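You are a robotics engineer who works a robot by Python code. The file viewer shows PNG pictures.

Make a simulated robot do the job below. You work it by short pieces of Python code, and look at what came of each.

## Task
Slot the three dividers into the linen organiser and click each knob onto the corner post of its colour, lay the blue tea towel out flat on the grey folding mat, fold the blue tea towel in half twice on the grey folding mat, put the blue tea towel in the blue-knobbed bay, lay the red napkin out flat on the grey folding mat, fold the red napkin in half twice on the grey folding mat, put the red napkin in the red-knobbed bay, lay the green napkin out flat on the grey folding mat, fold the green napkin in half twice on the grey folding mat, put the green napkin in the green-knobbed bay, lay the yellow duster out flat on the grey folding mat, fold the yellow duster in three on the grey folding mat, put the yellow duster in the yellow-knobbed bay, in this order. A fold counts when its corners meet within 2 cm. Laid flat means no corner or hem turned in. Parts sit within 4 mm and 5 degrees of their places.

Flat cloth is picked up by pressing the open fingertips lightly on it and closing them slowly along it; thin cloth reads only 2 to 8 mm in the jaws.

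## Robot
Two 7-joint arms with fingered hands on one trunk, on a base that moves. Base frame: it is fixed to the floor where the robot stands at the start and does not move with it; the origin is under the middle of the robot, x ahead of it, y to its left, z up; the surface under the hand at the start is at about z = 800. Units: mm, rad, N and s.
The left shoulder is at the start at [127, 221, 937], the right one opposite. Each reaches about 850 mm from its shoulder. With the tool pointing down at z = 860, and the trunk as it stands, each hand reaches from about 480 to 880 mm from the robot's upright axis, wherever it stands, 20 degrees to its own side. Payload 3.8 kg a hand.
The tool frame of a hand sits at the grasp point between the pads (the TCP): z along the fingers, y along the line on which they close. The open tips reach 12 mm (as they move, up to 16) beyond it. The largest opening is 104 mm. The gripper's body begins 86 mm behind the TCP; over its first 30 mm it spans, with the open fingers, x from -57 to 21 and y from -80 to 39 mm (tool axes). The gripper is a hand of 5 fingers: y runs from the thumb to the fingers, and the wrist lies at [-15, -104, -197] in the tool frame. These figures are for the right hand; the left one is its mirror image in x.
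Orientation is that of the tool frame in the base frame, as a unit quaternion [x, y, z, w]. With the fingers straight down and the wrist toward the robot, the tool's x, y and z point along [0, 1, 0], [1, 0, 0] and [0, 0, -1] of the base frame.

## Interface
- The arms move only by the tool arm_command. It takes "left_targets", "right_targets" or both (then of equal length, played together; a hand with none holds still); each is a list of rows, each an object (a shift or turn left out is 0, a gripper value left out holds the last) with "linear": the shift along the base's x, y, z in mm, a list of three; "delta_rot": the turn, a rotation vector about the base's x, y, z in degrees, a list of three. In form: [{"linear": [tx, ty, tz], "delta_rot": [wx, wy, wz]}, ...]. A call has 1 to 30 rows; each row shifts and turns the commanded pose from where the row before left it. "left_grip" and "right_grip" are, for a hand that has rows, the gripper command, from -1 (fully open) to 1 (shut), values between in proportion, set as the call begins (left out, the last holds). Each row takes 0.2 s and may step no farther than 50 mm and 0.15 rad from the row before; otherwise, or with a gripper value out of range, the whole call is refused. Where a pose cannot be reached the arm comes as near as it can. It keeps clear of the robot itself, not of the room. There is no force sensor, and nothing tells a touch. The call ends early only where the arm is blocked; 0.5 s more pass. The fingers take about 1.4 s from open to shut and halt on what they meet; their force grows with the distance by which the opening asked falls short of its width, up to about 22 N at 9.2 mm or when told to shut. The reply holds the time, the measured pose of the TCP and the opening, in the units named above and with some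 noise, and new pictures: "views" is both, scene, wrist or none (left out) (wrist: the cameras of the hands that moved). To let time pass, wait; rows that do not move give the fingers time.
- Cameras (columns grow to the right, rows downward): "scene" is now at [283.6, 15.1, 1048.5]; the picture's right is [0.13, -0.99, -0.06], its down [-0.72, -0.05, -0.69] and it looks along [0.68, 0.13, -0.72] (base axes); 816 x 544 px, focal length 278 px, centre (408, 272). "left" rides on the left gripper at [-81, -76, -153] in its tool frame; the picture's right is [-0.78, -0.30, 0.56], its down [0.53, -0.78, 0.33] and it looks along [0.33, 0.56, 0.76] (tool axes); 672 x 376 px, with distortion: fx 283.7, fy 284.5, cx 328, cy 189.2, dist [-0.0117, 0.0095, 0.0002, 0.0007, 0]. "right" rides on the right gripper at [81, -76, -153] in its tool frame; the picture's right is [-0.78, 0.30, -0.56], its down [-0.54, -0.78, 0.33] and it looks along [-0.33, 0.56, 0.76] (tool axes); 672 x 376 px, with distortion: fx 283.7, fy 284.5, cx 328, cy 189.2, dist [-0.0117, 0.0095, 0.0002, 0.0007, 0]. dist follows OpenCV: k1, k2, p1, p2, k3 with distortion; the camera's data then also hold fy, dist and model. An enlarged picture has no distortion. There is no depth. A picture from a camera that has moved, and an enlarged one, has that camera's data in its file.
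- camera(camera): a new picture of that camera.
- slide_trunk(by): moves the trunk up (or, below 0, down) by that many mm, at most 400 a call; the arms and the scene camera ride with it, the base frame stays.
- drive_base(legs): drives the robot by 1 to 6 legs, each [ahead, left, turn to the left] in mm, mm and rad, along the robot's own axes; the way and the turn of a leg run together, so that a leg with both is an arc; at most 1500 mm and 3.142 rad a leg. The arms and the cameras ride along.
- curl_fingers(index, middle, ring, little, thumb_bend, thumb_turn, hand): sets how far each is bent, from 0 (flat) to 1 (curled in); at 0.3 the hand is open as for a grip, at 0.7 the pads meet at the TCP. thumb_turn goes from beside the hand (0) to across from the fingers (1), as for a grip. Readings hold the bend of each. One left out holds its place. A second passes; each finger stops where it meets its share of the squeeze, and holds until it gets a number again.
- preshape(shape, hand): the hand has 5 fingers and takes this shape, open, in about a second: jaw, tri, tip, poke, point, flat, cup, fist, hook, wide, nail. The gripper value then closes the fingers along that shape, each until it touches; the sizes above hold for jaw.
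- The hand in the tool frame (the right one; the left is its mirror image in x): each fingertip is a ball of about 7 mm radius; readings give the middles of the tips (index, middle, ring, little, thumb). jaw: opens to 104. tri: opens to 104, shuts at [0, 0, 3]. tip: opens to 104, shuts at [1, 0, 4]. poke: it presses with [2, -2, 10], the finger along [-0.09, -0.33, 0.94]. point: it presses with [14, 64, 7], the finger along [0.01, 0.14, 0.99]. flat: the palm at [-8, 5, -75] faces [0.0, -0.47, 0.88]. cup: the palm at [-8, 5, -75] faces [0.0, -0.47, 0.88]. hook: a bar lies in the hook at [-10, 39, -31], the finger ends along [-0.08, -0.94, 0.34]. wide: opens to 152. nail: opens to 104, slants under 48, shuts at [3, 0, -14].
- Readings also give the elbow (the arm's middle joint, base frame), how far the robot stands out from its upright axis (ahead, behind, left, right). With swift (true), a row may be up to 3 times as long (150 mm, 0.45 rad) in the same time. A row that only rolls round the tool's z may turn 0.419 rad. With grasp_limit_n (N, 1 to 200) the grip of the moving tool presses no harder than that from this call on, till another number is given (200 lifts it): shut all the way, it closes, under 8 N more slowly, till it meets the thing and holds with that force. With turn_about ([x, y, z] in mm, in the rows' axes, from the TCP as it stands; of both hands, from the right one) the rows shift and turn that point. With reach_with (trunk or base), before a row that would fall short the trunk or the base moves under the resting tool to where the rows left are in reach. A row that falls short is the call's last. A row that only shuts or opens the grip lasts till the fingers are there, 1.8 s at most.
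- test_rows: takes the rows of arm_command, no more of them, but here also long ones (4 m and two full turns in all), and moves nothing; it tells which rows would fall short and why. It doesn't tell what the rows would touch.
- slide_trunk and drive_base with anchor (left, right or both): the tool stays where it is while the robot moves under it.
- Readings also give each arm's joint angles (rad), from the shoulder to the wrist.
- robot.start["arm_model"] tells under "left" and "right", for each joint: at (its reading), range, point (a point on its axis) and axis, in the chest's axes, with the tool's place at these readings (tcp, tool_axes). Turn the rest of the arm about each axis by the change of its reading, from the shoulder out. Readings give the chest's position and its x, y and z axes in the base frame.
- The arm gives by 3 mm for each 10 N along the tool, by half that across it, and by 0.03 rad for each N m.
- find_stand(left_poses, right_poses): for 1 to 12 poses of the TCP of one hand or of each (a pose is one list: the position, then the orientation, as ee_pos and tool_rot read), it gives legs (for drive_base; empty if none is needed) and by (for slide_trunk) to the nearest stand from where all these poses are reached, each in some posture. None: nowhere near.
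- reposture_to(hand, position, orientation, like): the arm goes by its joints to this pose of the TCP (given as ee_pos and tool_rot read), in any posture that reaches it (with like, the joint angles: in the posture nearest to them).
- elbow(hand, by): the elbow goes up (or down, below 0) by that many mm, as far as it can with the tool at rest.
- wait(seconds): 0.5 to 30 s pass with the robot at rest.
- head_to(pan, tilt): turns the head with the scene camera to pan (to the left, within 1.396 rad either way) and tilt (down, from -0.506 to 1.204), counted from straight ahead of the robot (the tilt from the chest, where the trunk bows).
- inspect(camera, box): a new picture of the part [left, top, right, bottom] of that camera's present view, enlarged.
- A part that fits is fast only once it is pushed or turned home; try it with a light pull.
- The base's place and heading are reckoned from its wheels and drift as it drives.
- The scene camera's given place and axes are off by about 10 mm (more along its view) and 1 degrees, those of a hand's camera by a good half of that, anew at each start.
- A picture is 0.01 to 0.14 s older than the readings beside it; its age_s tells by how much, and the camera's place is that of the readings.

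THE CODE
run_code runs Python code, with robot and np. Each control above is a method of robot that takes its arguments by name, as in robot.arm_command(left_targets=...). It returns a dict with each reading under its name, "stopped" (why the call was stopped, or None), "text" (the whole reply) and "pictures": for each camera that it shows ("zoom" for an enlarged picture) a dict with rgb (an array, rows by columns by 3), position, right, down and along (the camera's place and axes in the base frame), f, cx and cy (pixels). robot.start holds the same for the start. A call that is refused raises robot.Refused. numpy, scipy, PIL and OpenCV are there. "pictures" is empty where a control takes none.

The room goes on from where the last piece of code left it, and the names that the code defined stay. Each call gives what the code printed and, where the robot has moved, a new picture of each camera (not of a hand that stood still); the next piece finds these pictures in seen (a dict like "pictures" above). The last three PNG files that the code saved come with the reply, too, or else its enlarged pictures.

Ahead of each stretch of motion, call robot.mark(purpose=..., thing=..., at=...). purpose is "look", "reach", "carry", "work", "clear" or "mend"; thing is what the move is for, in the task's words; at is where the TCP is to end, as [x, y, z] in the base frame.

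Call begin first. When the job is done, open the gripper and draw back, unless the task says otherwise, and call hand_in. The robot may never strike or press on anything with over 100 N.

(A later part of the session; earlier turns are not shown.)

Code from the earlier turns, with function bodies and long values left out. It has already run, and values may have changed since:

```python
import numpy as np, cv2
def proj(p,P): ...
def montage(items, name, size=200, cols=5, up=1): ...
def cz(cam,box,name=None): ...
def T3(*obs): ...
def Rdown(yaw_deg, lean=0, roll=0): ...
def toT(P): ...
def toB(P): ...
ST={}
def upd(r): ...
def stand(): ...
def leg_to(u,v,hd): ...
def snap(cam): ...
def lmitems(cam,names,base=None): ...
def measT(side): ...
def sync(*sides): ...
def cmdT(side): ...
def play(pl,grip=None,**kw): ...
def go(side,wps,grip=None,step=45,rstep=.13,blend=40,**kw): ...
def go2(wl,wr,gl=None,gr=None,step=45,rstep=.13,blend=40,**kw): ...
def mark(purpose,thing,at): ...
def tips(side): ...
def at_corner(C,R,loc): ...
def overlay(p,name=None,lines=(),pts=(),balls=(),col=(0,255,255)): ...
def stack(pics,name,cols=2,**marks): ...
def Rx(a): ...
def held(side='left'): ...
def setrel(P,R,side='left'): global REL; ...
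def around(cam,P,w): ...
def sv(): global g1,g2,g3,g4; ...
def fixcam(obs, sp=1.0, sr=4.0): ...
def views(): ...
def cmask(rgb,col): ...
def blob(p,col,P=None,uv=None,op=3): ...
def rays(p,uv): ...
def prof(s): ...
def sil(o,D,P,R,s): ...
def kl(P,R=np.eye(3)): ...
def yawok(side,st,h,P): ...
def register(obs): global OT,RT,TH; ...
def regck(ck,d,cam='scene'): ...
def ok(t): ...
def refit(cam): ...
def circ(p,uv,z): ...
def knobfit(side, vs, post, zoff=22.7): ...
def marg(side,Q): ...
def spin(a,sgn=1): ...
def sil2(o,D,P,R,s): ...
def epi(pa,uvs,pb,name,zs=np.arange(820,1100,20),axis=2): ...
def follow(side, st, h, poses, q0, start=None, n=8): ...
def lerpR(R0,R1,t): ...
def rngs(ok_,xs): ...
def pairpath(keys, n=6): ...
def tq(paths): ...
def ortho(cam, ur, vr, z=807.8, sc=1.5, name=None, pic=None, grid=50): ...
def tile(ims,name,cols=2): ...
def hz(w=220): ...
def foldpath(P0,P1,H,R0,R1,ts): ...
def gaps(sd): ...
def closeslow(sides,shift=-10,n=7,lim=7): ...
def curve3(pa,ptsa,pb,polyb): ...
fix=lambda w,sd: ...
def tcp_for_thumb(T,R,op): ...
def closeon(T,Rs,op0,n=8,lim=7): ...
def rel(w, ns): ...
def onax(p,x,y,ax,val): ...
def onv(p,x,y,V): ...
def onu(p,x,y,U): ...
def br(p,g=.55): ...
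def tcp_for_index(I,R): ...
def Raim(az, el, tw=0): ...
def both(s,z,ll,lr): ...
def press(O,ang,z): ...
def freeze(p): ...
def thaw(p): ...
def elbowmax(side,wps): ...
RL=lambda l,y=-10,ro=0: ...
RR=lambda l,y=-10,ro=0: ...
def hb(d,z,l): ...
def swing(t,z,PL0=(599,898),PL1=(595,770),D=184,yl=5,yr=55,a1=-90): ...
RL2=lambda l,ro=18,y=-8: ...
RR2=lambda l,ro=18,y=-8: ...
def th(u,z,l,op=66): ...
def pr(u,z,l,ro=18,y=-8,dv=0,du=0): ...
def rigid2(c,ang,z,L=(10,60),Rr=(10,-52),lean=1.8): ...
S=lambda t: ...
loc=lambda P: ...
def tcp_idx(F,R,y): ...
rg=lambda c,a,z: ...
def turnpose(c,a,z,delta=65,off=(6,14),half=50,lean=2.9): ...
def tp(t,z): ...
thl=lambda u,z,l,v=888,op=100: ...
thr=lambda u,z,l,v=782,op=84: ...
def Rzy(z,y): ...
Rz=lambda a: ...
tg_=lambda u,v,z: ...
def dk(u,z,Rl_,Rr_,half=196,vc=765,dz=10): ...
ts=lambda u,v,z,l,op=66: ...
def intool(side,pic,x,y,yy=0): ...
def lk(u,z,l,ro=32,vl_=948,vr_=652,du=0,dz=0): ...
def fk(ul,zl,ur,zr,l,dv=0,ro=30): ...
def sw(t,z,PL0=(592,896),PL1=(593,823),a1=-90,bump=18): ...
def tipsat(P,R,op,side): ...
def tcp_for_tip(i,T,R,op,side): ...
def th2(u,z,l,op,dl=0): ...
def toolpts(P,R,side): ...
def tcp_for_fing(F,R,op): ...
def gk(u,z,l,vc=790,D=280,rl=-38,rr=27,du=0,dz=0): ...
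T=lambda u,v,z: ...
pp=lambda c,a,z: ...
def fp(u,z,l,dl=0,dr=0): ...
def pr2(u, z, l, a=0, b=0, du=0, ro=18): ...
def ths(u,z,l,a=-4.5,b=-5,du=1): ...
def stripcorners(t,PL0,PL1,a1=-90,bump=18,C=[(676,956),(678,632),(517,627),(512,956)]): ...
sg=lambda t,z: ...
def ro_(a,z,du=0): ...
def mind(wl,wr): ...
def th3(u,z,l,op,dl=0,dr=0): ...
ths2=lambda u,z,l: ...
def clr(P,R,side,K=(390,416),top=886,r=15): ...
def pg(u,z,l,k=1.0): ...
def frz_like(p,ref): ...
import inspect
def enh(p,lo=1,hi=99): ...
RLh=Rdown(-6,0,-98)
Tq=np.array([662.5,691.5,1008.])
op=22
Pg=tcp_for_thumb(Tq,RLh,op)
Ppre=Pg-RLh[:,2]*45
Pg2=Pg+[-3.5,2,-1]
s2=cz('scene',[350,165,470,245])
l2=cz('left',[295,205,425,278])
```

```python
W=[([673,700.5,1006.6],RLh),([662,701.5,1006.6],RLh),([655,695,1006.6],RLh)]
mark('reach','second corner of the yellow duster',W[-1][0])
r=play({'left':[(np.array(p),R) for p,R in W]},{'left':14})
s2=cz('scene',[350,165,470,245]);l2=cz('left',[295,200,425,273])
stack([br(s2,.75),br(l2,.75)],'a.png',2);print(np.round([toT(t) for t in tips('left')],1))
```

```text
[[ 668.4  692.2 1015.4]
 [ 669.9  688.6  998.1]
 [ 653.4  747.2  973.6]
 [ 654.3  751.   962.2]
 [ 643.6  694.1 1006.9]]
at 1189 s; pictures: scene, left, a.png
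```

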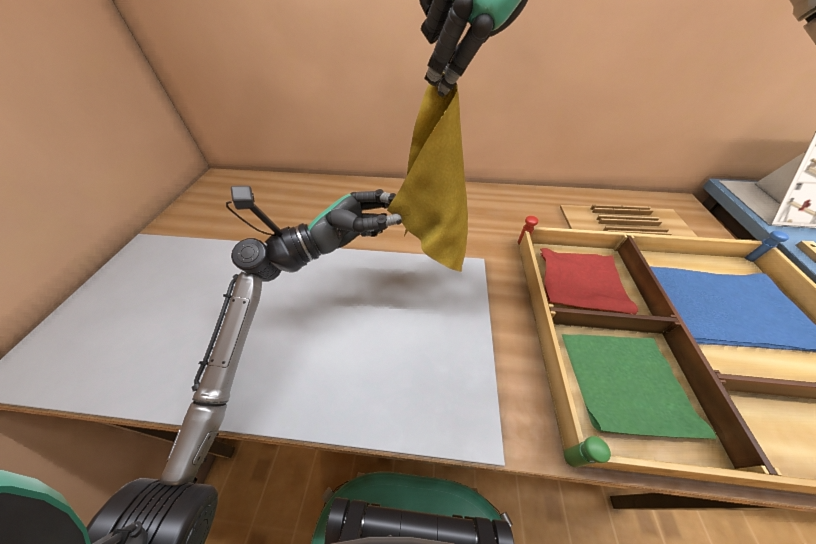

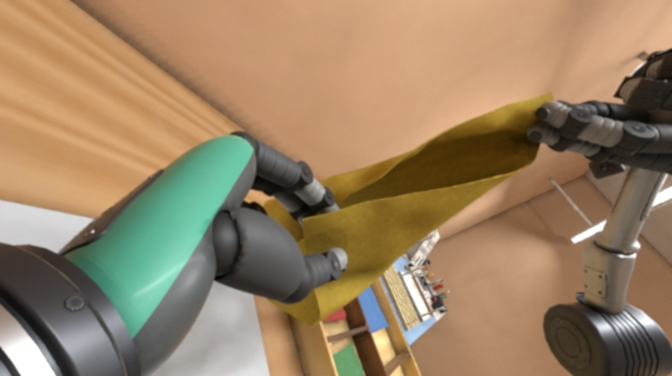

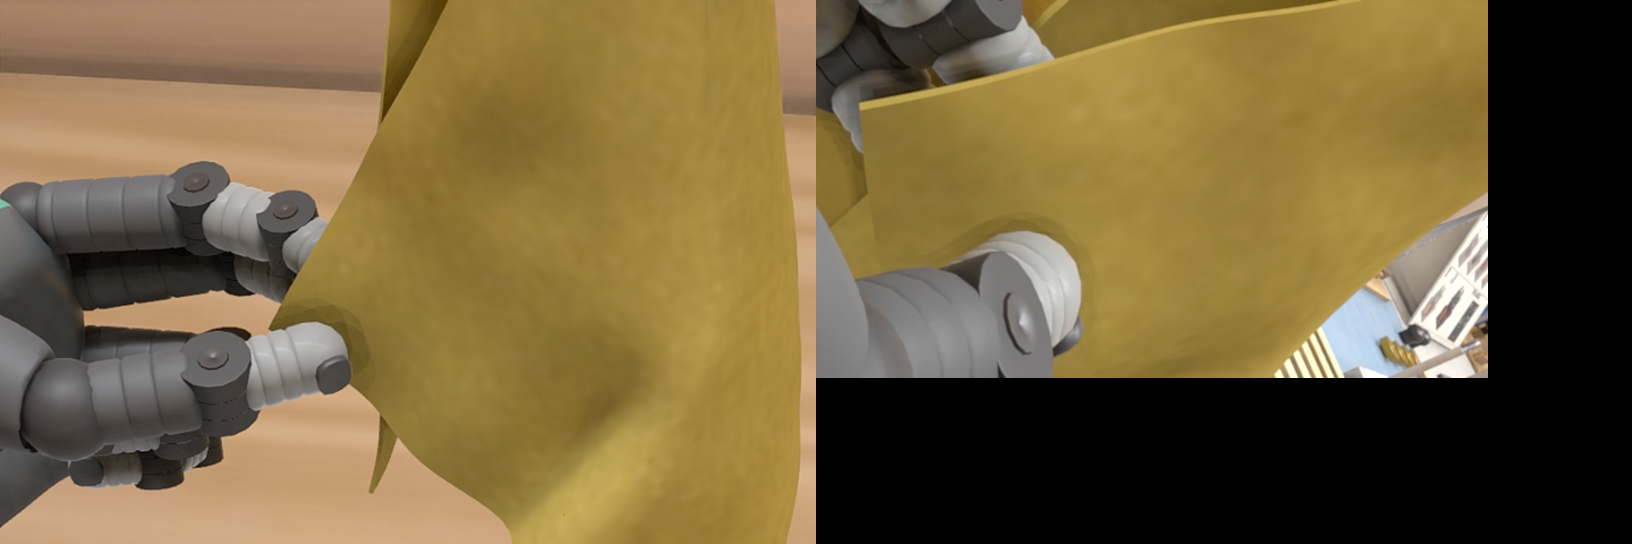

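```python
print(T3((s2,269,329),(l2,45,105)))
P0,R0=cmdT('left');P1=P0+R0@[0,4,0]
mark('reach','second corner of the yellow duster',P1)
r=play({'left':[(P0+(P1-P0)*min(1,(i+1)/3),R0) for i in range(6)]},{'left':0},grasp_limit_n=12)
s2=cz('scene',[350,165,470,245]);l2=cz('left',[285,195,415,268])
stack([br(s2,.75),br(l2,.75)],'a.png',2);print(gaps('left'),gaps('right'))
```

```text
(array([ 669.04,  707.87, 1000.14]), [1.4, 1.4])
[13.4 12.8] [12.3 11.8]
at 1191 s; pictures: scene, left, a.png
```

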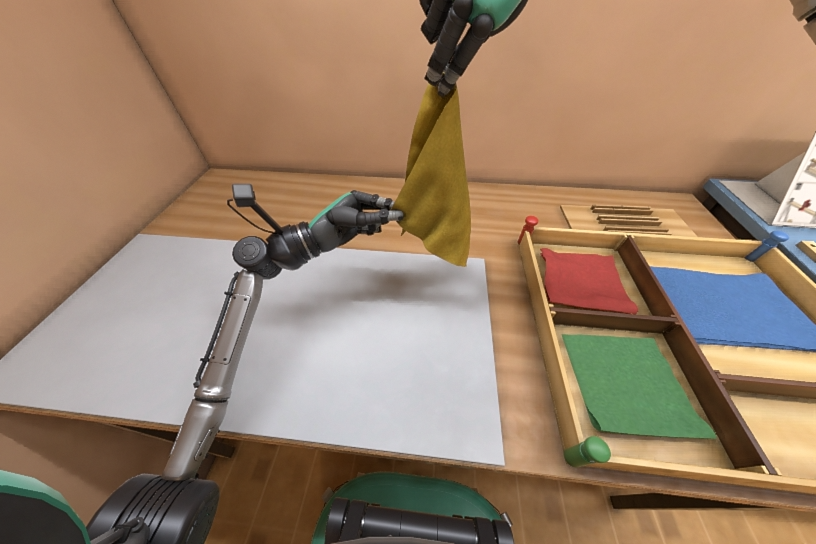

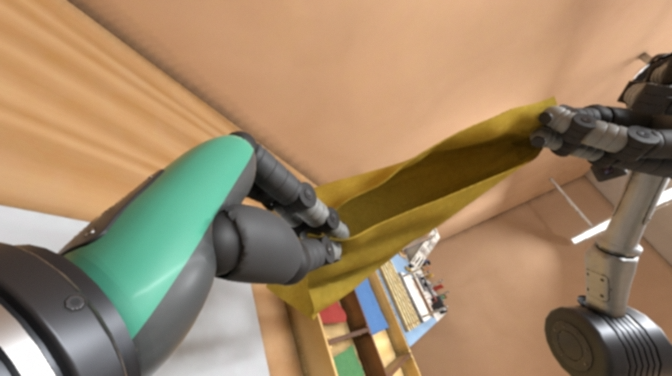

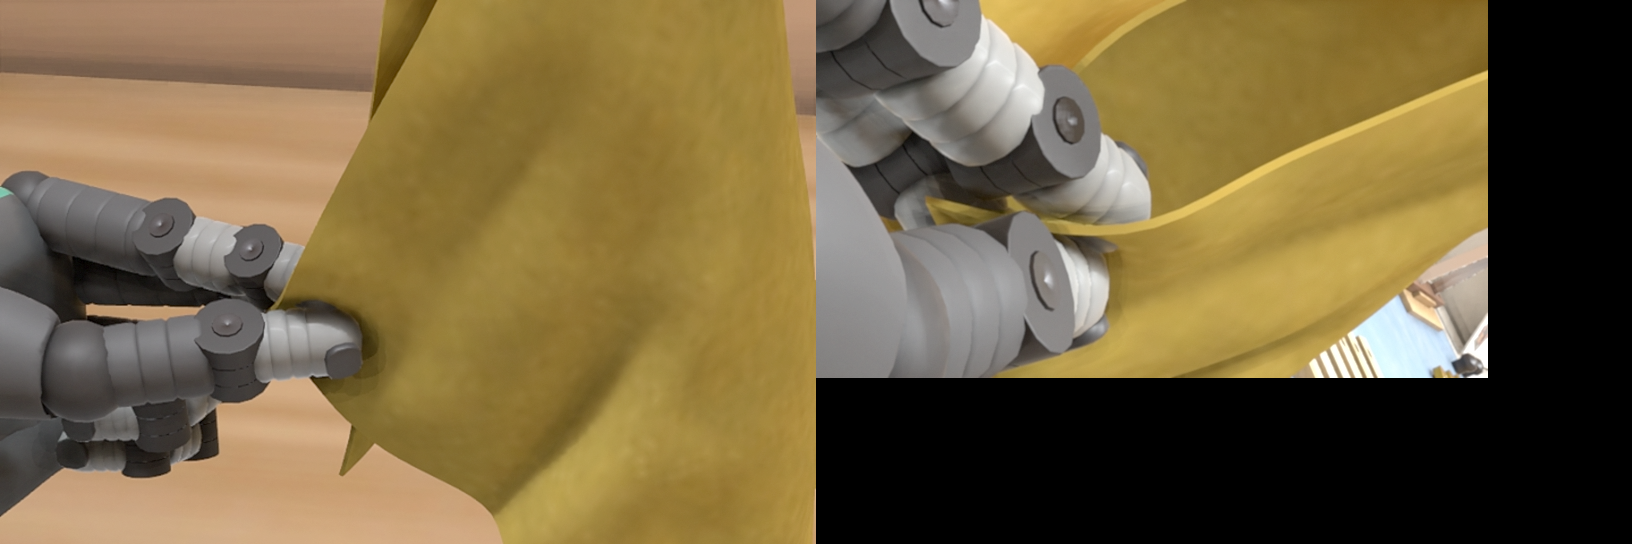

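```python
keys=[([660,745,1030],Rdown(-4,2,-78),[672,632,1174],Rdown(100,0,-35)),([650,790,1080],Rdown(-2,5,-55),[655,625,1160],Rdown(48,4,-8)),gk(640,1125,8,720,186,-34,28)]
wl,wr=pairpath(keys,4)
print(tq({'left':wl,'right':wr}));print(mind(wl,wr))
print([round(np.linalg.norm(a[0]-b[0])) for a,b in zip(wl,wr)],np.linalg.norm(measT('left')[0]-measT('right')[0]))
```

```text
every row is in reach
[(274, 'thenar', 'ring'), (274, 'thenar', 'ring'), (273, 'thenar', 'ring'), (271, 'thenar', 'ring'), (271, 'thenar', 'ring'), (271, 'thenar', 'ring'), (270, 'thenar', 'ring'), (269, 'thenar', 'ring'), (271, 'thenar', 'ring'), (272, 'thenar', 'ring'), (273, 'thenar', 'ring'), (274, 'thenar', 'ring'), (275, 'thenar', 'ring'), (277, 'thenar', 'ring'), (266, 'cam', 'cam'), (253, 'cam', 'cam'), (245, 'cam', 'cam'), (238, 'cam', 'cam'), (230, 'cam', 'cam'), (224, 'cam', 'cam'), (218, 'cam', 'cam'), (213, 'cam', 'cam'), (206, 'cam', 'cam'), (204, 'cam', 'cam')]
[185, 184, 184, 183, 183, 183, 183, 183, 184, 185, 185, 186] 182.0295031032058
at 1194 s; pictures: scene
```

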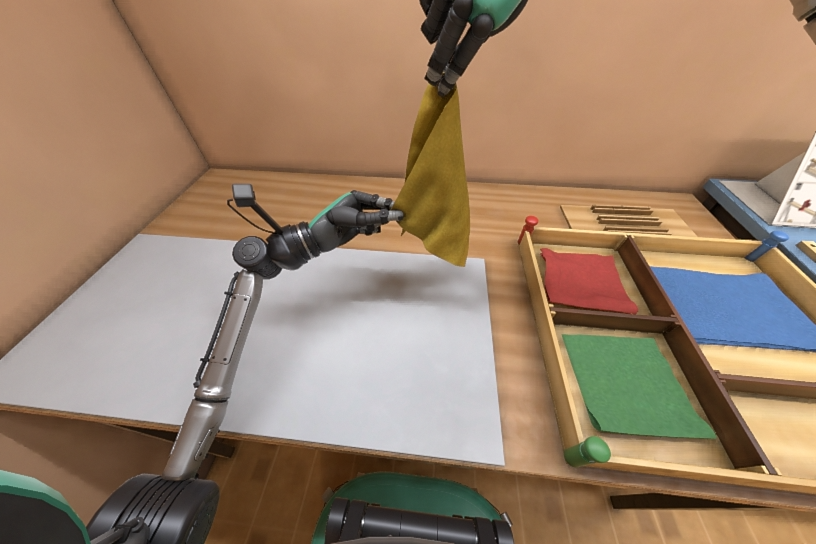

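```python
keys[2]=gk(640,1125,8,720,184,-34,28)
wl,wr=pairpath(keys,4)
mark('work','yellow duster',[640,720,1125])
r=go2(wl,wr,step=28,rstep=.12,blend=20)
print(gaps('left'),gaps('right'),measT('left')[0],measT('right')[0])
s=around('scene',[640,720,1010],400);stack([s],'b.png',1)
stack(hz(300),'a.png',2)
```

```text
[13.1 11.5] [12.4 10.4] [ 639.33  810.96 1126.5 ] [ 638.15  627.79 1124.  ]
at 1201 s; pictures: scene, right, left, b.png, a.png
```

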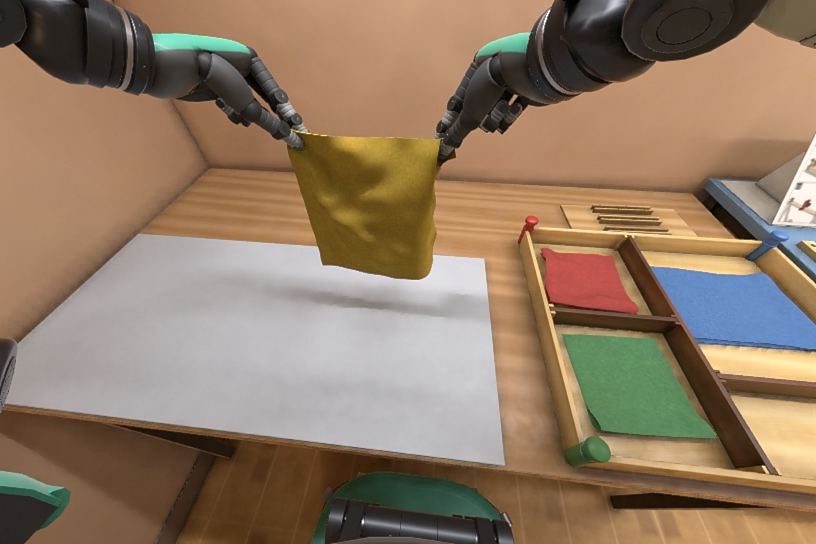

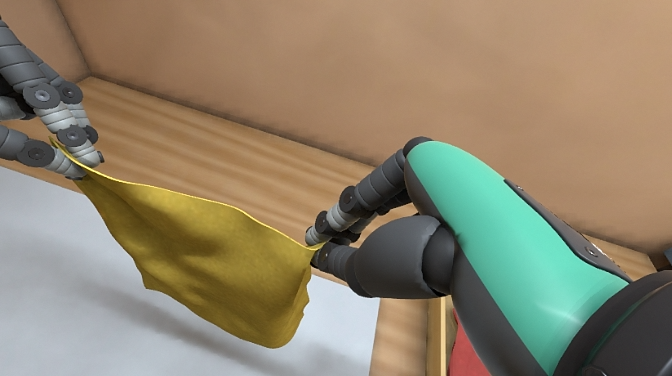

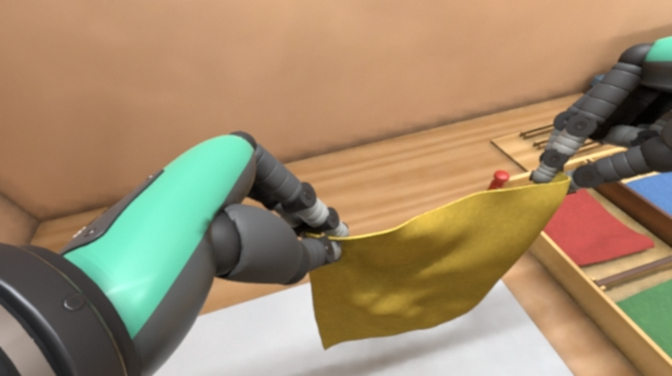

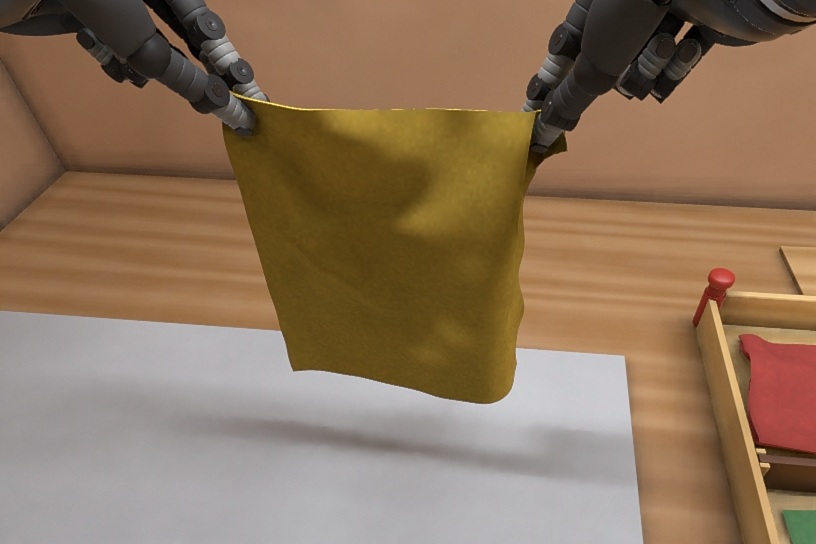

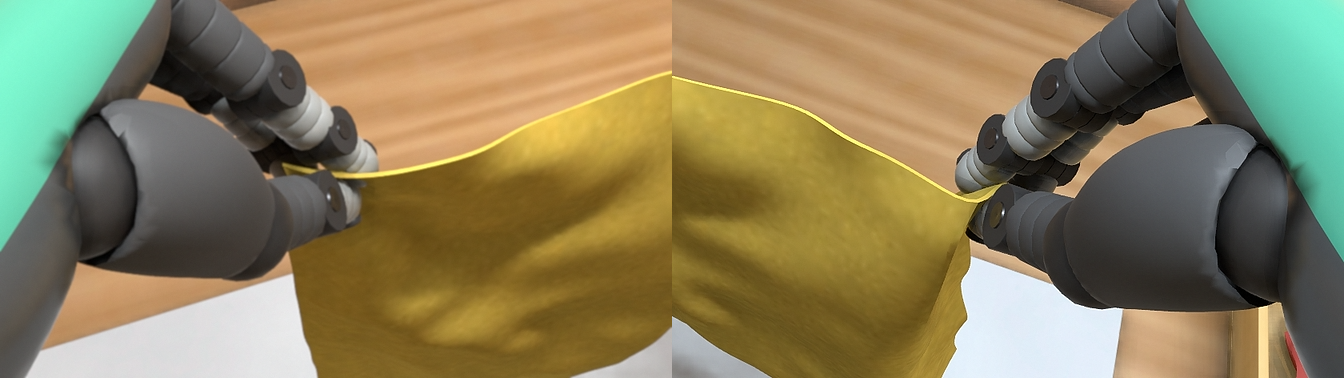

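```python
rr_=snap('right');ll_=snap('left')
B,e=T3((s,293,371),(ll_,325,349),(rr_,146,288));print('B',B,e)
hem=curve3(s,[(232,92),(270,103),(300,109),(350,109),(400,109),(450,109),(500,111),(535,112)],rr_,[(50,138),(78,163),(110,178),(160,188),(200,198),(240,208),(275,228),(310,248),(330,241)])
print(np.linalg.norm(np.diff(hem,axis=0),axis=1).sum())
ra=cz('right',[230,250,380,334]);rb=cz('right',[200,290,350,374]);stack([br(ra,.7),br(rb,.7)],'a.png',2)
sa=cz('scene',[400,115,500,182]);sb=cz('scene',[380,220,480,287]);stack([br(sa,.7),br(sb,.7)],'b.png',2)
```

```text
B [635.51 834.46 893.68] [2.1, 2.4, 1.4]
(232, 92) [  0.  60. 147.] [ 636.6  812.9 1138.1]
(270, 103) [  0.  87. 167.] [ 630.3  788.8 1135.7]
(300, 109) [  0. 114. 179.] [ 630.4  771.6 1132.8]
(350, 109) [  0. 160. 188.] [ 635.5  743.5 1131.7]
(400, 109) [  0. 203. 199.] [ 638.1  714.6 1131.8]
(450, 109) [  0. 246. 211.] [ 638.9  685.5 1132.7]
(500, 111) [  0. 285. 234.] [ 630.4  655.9 1136.4]
(535, 112) [  0. 314. 247.] [ 627.6  636.6 1137.9]
179.77064228137155
at 1202 s; pictures: a.png, b.png
```

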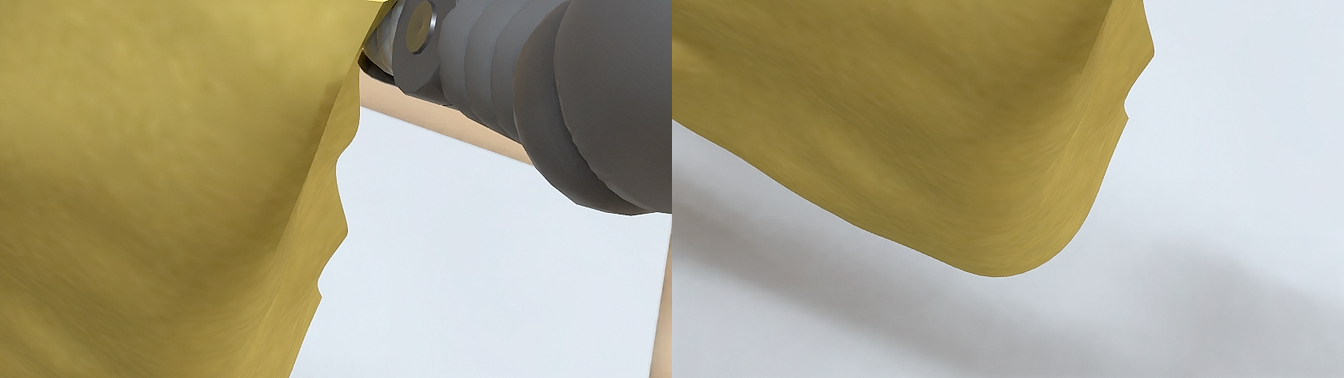

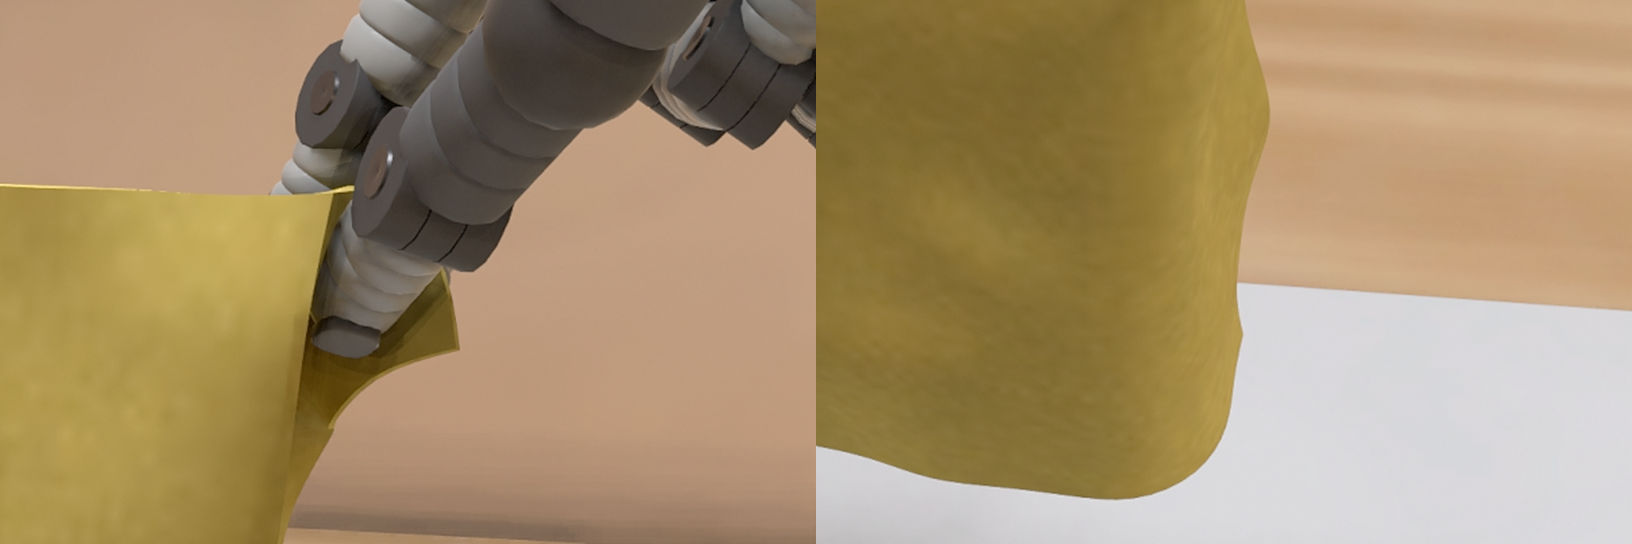

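```python
C,e=T3((sb,426,335),(rb,456,118));print('C',C,e)
Dd,e=T3((sa,459,349),(rr_,334,243));print('D',Dd,e)
k=gk(640,1125,8,714,196,-30,-8);wl,wr=pairpath([k],4);print(tq({'left':wl,'right':wr}),mind(wl,wr)[-1])
mark('work','yellow duster',[640,714,1125])
r=go2(wl,wr,step=28,rstep=.12,blend=20)
print(gaps('left'),gaps('right'),measT('left')[0],measT('right')[0])
s=around('scene',[640,720,1010],300);stack([br(s,.8)],'b.png',1)
stack(hz(300),'a.png',2)
```

```text
C [664.84 632.28 896.37] [0.4, 0.4]
D [ 655.71  619.61 1102.89] [5.4, 5.4]
every row is in reach (105, 'cam', 'cam')
[13.1 11.5] [12.4 10.4] [ 640.91  812.29 1125.6 ] [ 638.94  615.79 1124.  ]
at 1206 s; pictures: scene, right, left, b.png, a.png
```

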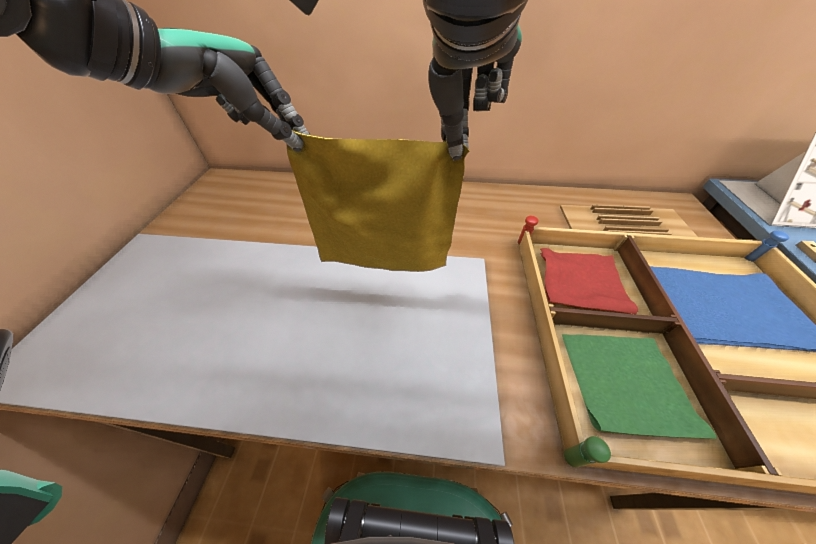

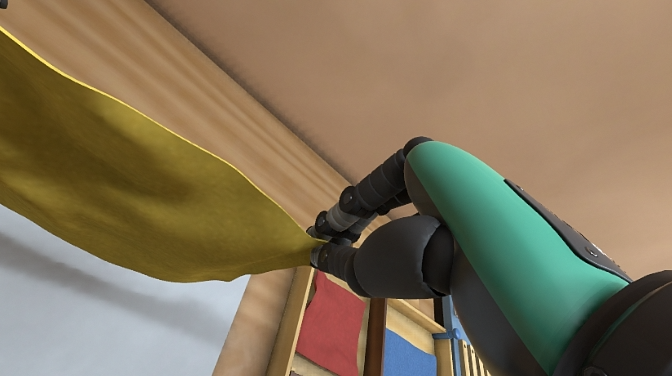

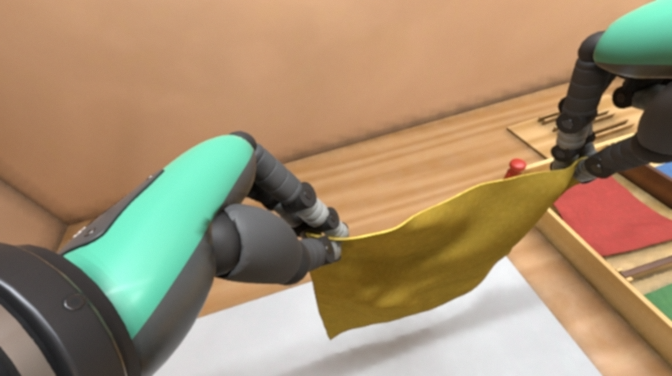

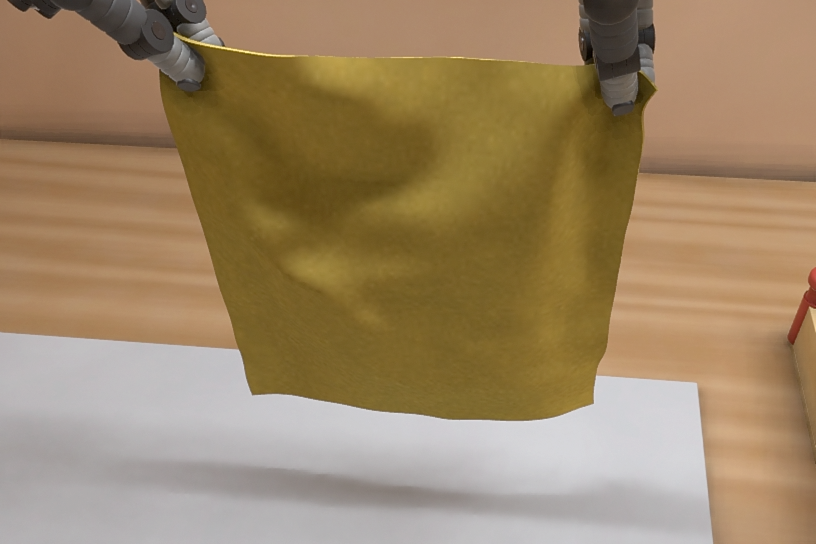

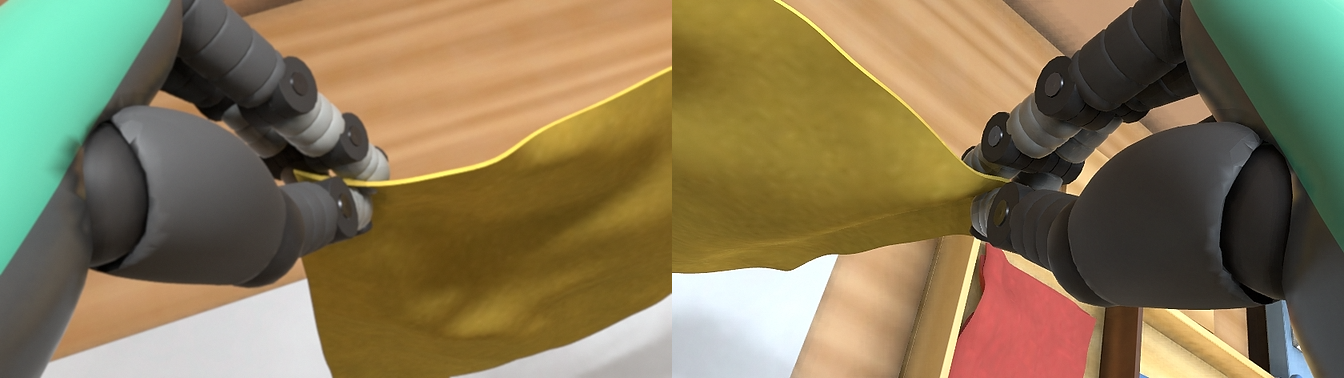

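```python
mark('carry','yellow duster',[640,714,1125])
r=upd(robot.drive_base(legs=[leg_to(-70,716,0)],anchor='both'));print(r['stopped']);sync()
print(stand(),measT('left')[0],measT('right')[0],gaps('left'),gaps('right'),ST['trunk travel left (down, up)'])
ck=montage(lmitems('scene',['mnr','mfr','mnl','mfl']),'m_s.png',size=200,cols=4)
```

```text
None
[-68.29 712.9    0.45] [ 639.91  812.82 1123.9 ] [ 638.88  617.65 1123.8 ] [13.1 11.5] [12.4 10.4] [-230.0, 227.0]
at 1212 s; pictures: scene, m_s.png
```

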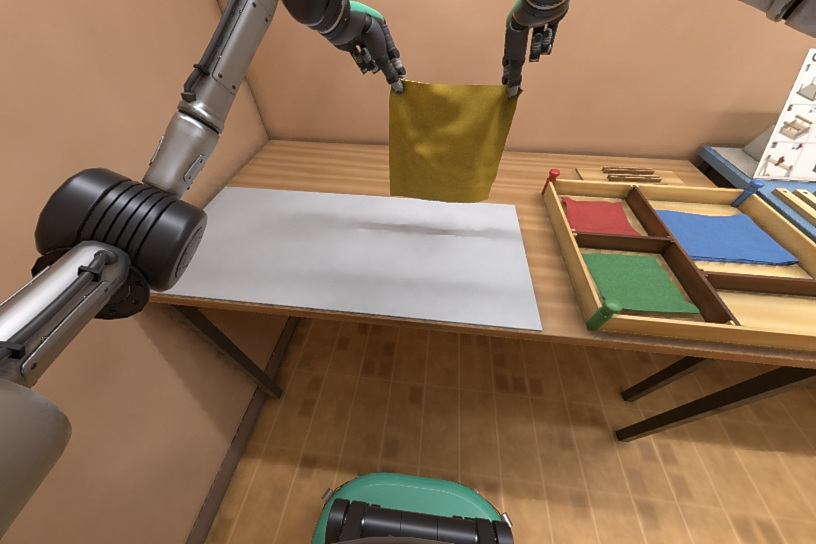

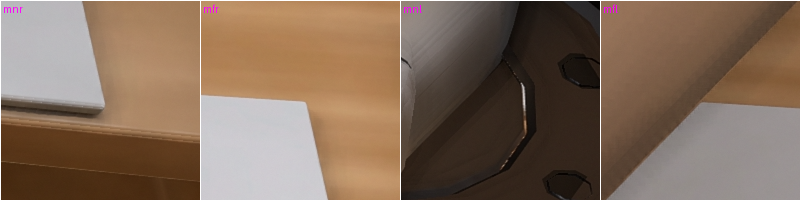

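```python
regck(ck,dict(mnr=(104,103),mfr=(306,101)));sync()
print(stand(),measT('left')[0],measT('right')[0])
g=lambda u,z,l,D=199:gk(u,z,l,715,D,-30,-4)
keys=[g(640,1055,8),g(612,1010,12),g(570,945,18),g(520,885,26),g(465,845,33),g(412,833,36)]
wl,wr=pairpath(keys,2);print(tq({'left':wl,'right':wr}),min(mind(wl,wr)))
for sd,w in (('left',wl),('right',wr)): print(tipsat(*w[-1],0,sd),tipsat(*w[-1],42,sd),toolpts(*w[-1],sd))
```

```text
shift [-2.22 -1.3  -3.99] res [ 0.  -0.1 -0.   0.2] stand [-68.21 712.14   0.68]
[-68.21 712.14   0.68] [ 639.59  814.88 1123.9 ] [ 639.34  619.71 1123.8 ]
every row is in reach (107, 'cam', 'cam')
[[417.4 807.8 837.4]
 [422.9 822.  829.9]
 [407.3 813.2 826.7]] [[434.4 807.8 849.8]
 [439.9 822.  842.2]
 [390.3 813.2 814.4]] {'cam': array([249., 821., 928.]), 'wrist': array([232., 926., 904.]), 'ring': array([410., 876., 852.]), 'thenar': array([329., 847., 842.])}
[[419.7 621.3 834.4]
 [419.6 604.2 834.5]
 [407.5 615.3 826.4]] [[436.7 621.3 846.7]
 [436.5 604.2 846.9]
 [390.5 615.3 814.1]] {'cam': array([264., 707., 907.]), 'wrist': array([212., 614., 932.]), 'ring': array([392., 574., 878.]), 'thenar': array([324., 620., 849.])}
at 1212 s; pictures: scene
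```

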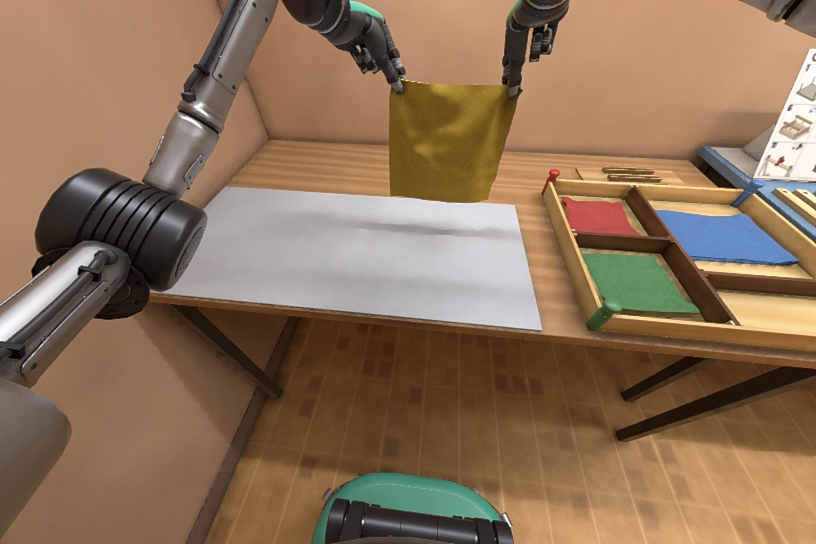

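```python
g=lambda u,z,l,D=199:gk(u,z,l,717,D,-30,-4)
keys=[g(638,1075,8,197),g(618,1035,11),g(570,985,16),g(505,925,23),g(452,870,30),g(425,846,34),g(406,835,36)]
wl,wr=pairpath(keys,1)
mark('work','yellow duster',[406,717,835])
r=go2(wl,wr,step=26,blend=25)
print(gaps('left'),gaps('right'),measT('left')[0],measT('right')[0])
ortho('scene',(340,700),(540,900),sc=2,name='b.png');stack(hz(400),'a.png',2)
```

```text
[12.1 11.4] [12.4 10.4] [406.27 816.75 835.1 ] [405.09 616.57 836.5 ]
at 1217 s; pictures: scene, right, left, b.png, a.png
```

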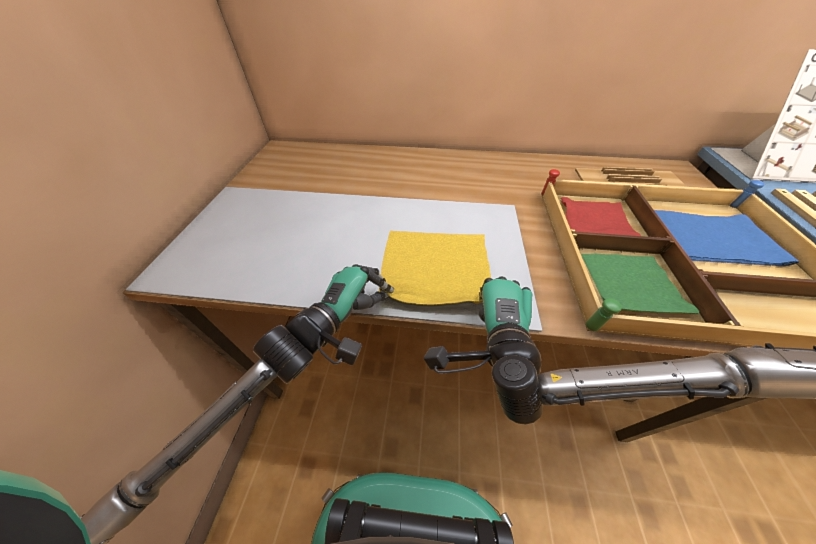

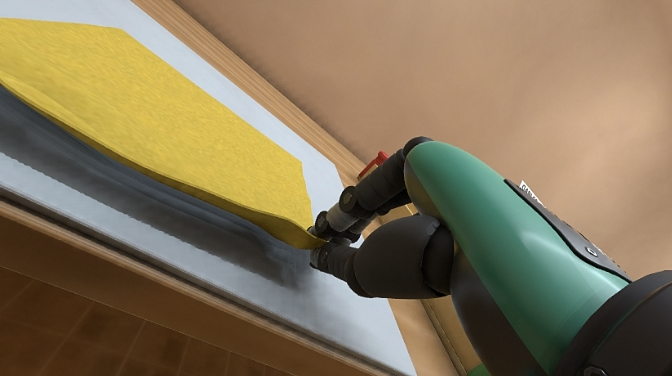

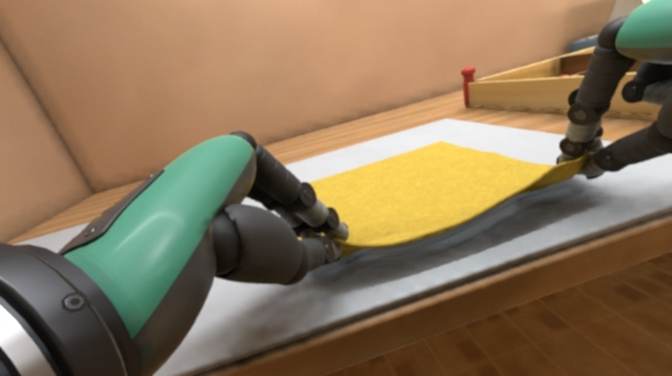

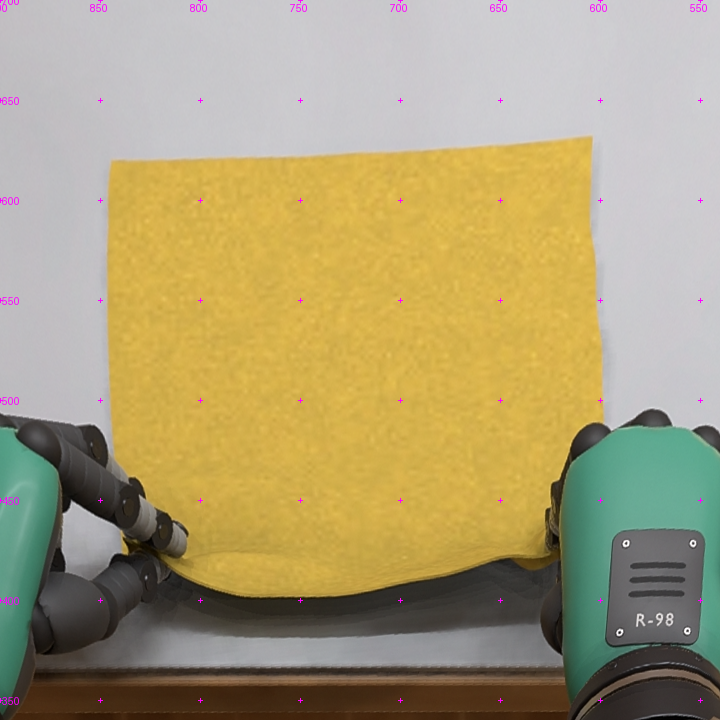

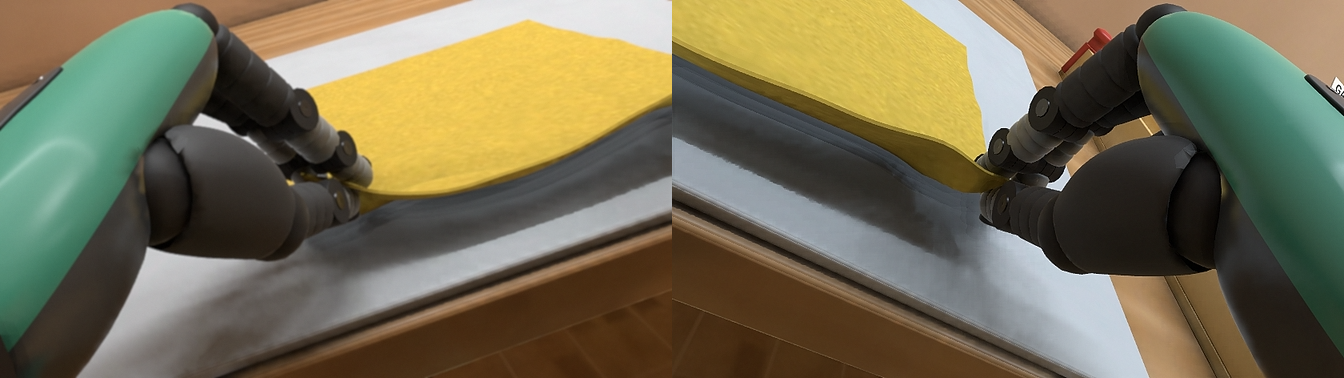

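```python
Pl,Rl=cmdT('left');Pr,Rr=cmdT('right')
Pl1=Pl+[1,8,0];Pr1=Pr+[1,-5,-1]
mark('work','yellow duster',Pl1)
r=play({'left':[((Pl+Pl1)/2,Rl),(Pl1,Rl)],'right':[((Pr+Pr1)/2,Rr),(Pr1,Rr)]})
print(gaps('left'),gaps('right'));h0=hz(400)
mark('clear','yellow duster',Pl1+[0,50,15])
wl=[(Pl1+[0,1,1],Rl),(Pl1+[-1,8,3],Rl),(Pl1+[-2,22,4],Rl),(Pl1+[-2,40,8],Rl),(Pl1+[0,52,22],Rl)]
wr=[(Pr1+[0,-1,1],Rr),(Pr1+[-1,-8,3],Rr),(Pr1+[-2,-22,4],Rr),(Pr1+[-2,-40,8],Rr),(Pr1+[0,-50,22],Rr)]
r=play({'left':wl,'right':wr},{'left':40,'right':40},grasp_limit_n=200)
ortho('scene',(340,700),(540,900),sc=2,name='b.png');stack(h0+[snap('left'),snap('right')],'a.png',2)
```

```text
[12.1 11.4] [12.4 10.4]
at 1219 s; pictures: scene, right, left, b.png, a.png
```

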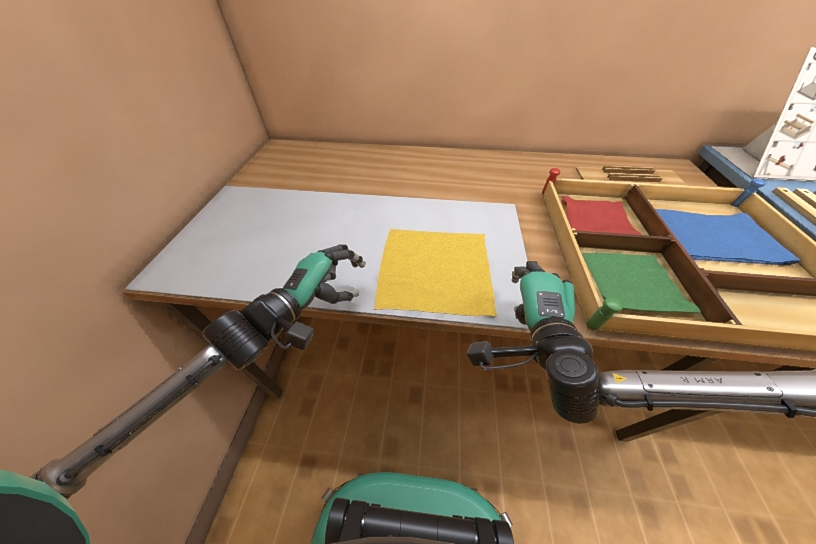

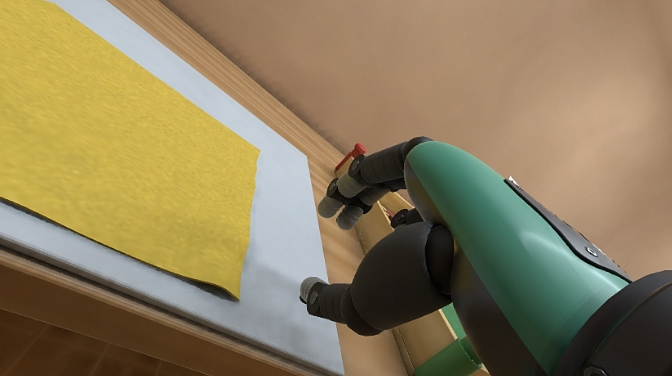

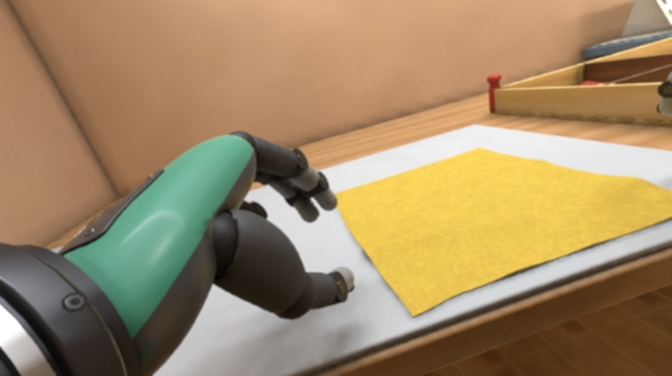

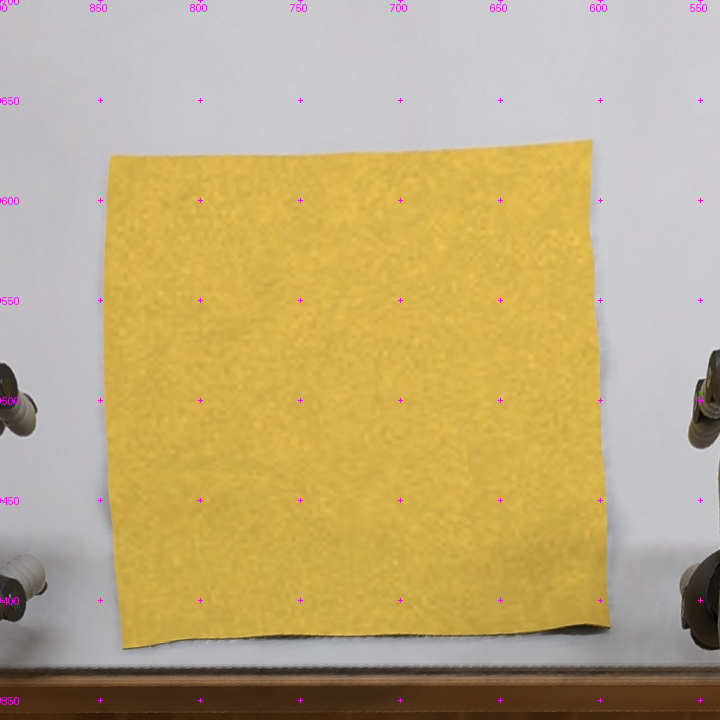

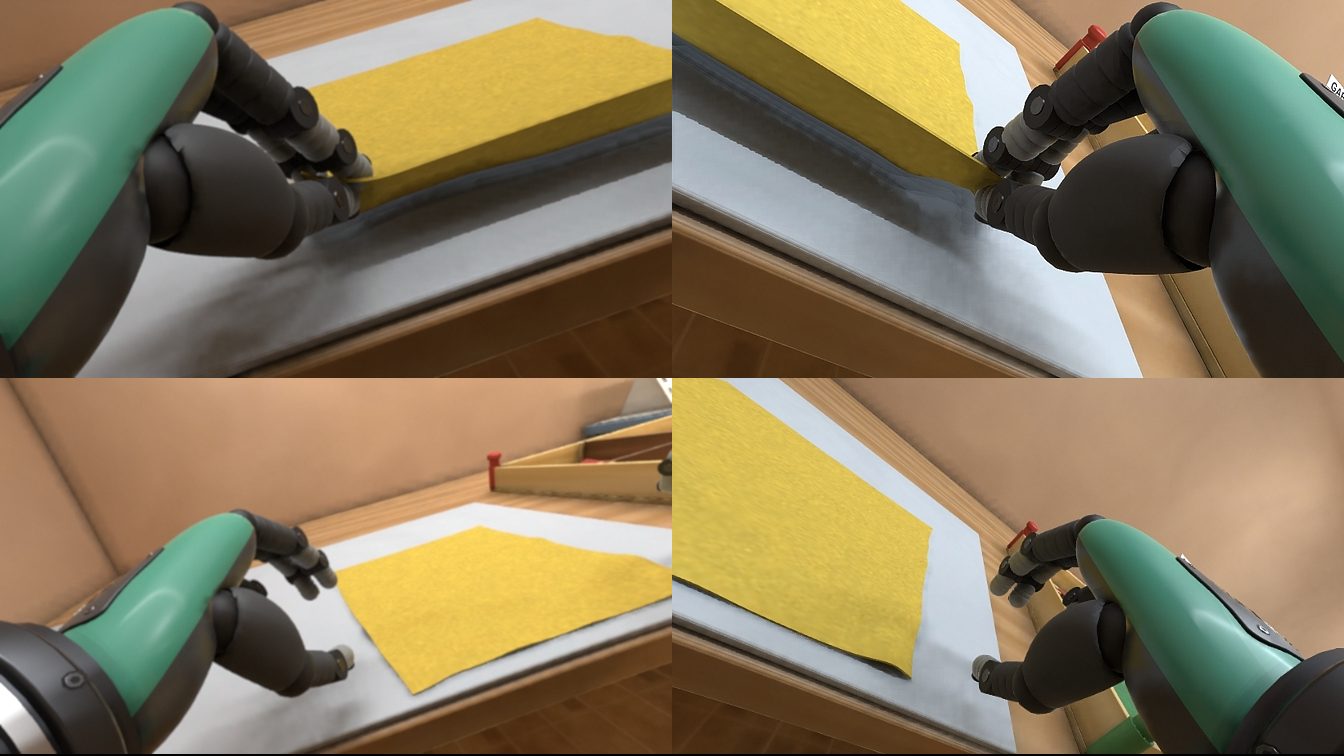

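```python
r=upd(robot.wait(seconds=1.0))
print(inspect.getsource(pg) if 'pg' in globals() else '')
vl,vr,op=815,619,72
hov=fp(409,824,43,0,6);dn=fp(409,810,43,0,6);en=fp(376,810,43,0,-2)
via1=th(372,850,38,op);via2=th(338,825,41,op);via3=th(340,790,43,op)
for nm,k in (('via1',via1),('via2',via2),('via3',via3),('hov',hov),('dn',dn),('en',en)):
    print(nm,tipsat(*k[0],op,'left').tolist(),tipsat(*k[1],op,'right').tolist())
K=[via1,via2,via3,hov,dn,en];wl=[k[0] for k in K];wr=[k[1] for k in K]
print(tq({'left':wl,'right':wr}),min(mind(wl,wr)))
```

```text
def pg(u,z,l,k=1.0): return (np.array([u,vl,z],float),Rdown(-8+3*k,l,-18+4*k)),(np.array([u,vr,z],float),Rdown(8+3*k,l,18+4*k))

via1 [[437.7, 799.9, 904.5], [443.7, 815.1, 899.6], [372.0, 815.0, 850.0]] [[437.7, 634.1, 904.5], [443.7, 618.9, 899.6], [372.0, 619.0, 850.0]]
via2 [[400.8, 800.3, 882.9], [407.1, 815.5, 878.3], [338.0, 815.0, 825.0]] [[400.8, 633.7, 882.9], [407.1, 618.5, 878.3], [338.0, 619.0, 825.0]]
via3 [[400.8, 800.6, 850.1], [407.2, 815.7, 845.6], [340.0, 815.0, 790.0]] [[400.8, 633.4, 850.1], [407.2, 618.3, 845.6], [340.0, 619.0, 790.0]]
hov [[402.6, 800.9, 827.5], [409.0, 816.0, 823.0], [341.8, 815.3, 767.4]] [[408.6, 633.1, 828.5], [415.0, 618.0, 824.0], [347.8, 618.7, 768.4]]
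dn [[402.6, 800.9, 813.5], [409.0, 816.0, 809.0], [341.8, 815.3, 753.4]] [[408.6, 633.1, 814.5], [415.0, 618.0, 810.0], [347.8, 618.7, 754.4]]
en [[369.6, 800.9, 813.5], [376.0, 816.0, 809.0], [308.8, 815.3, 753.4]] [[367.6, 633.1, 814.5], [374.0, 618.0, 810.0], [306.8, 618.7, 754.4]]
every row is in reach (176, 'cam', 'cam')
at 1220 s; pictures: scene
```

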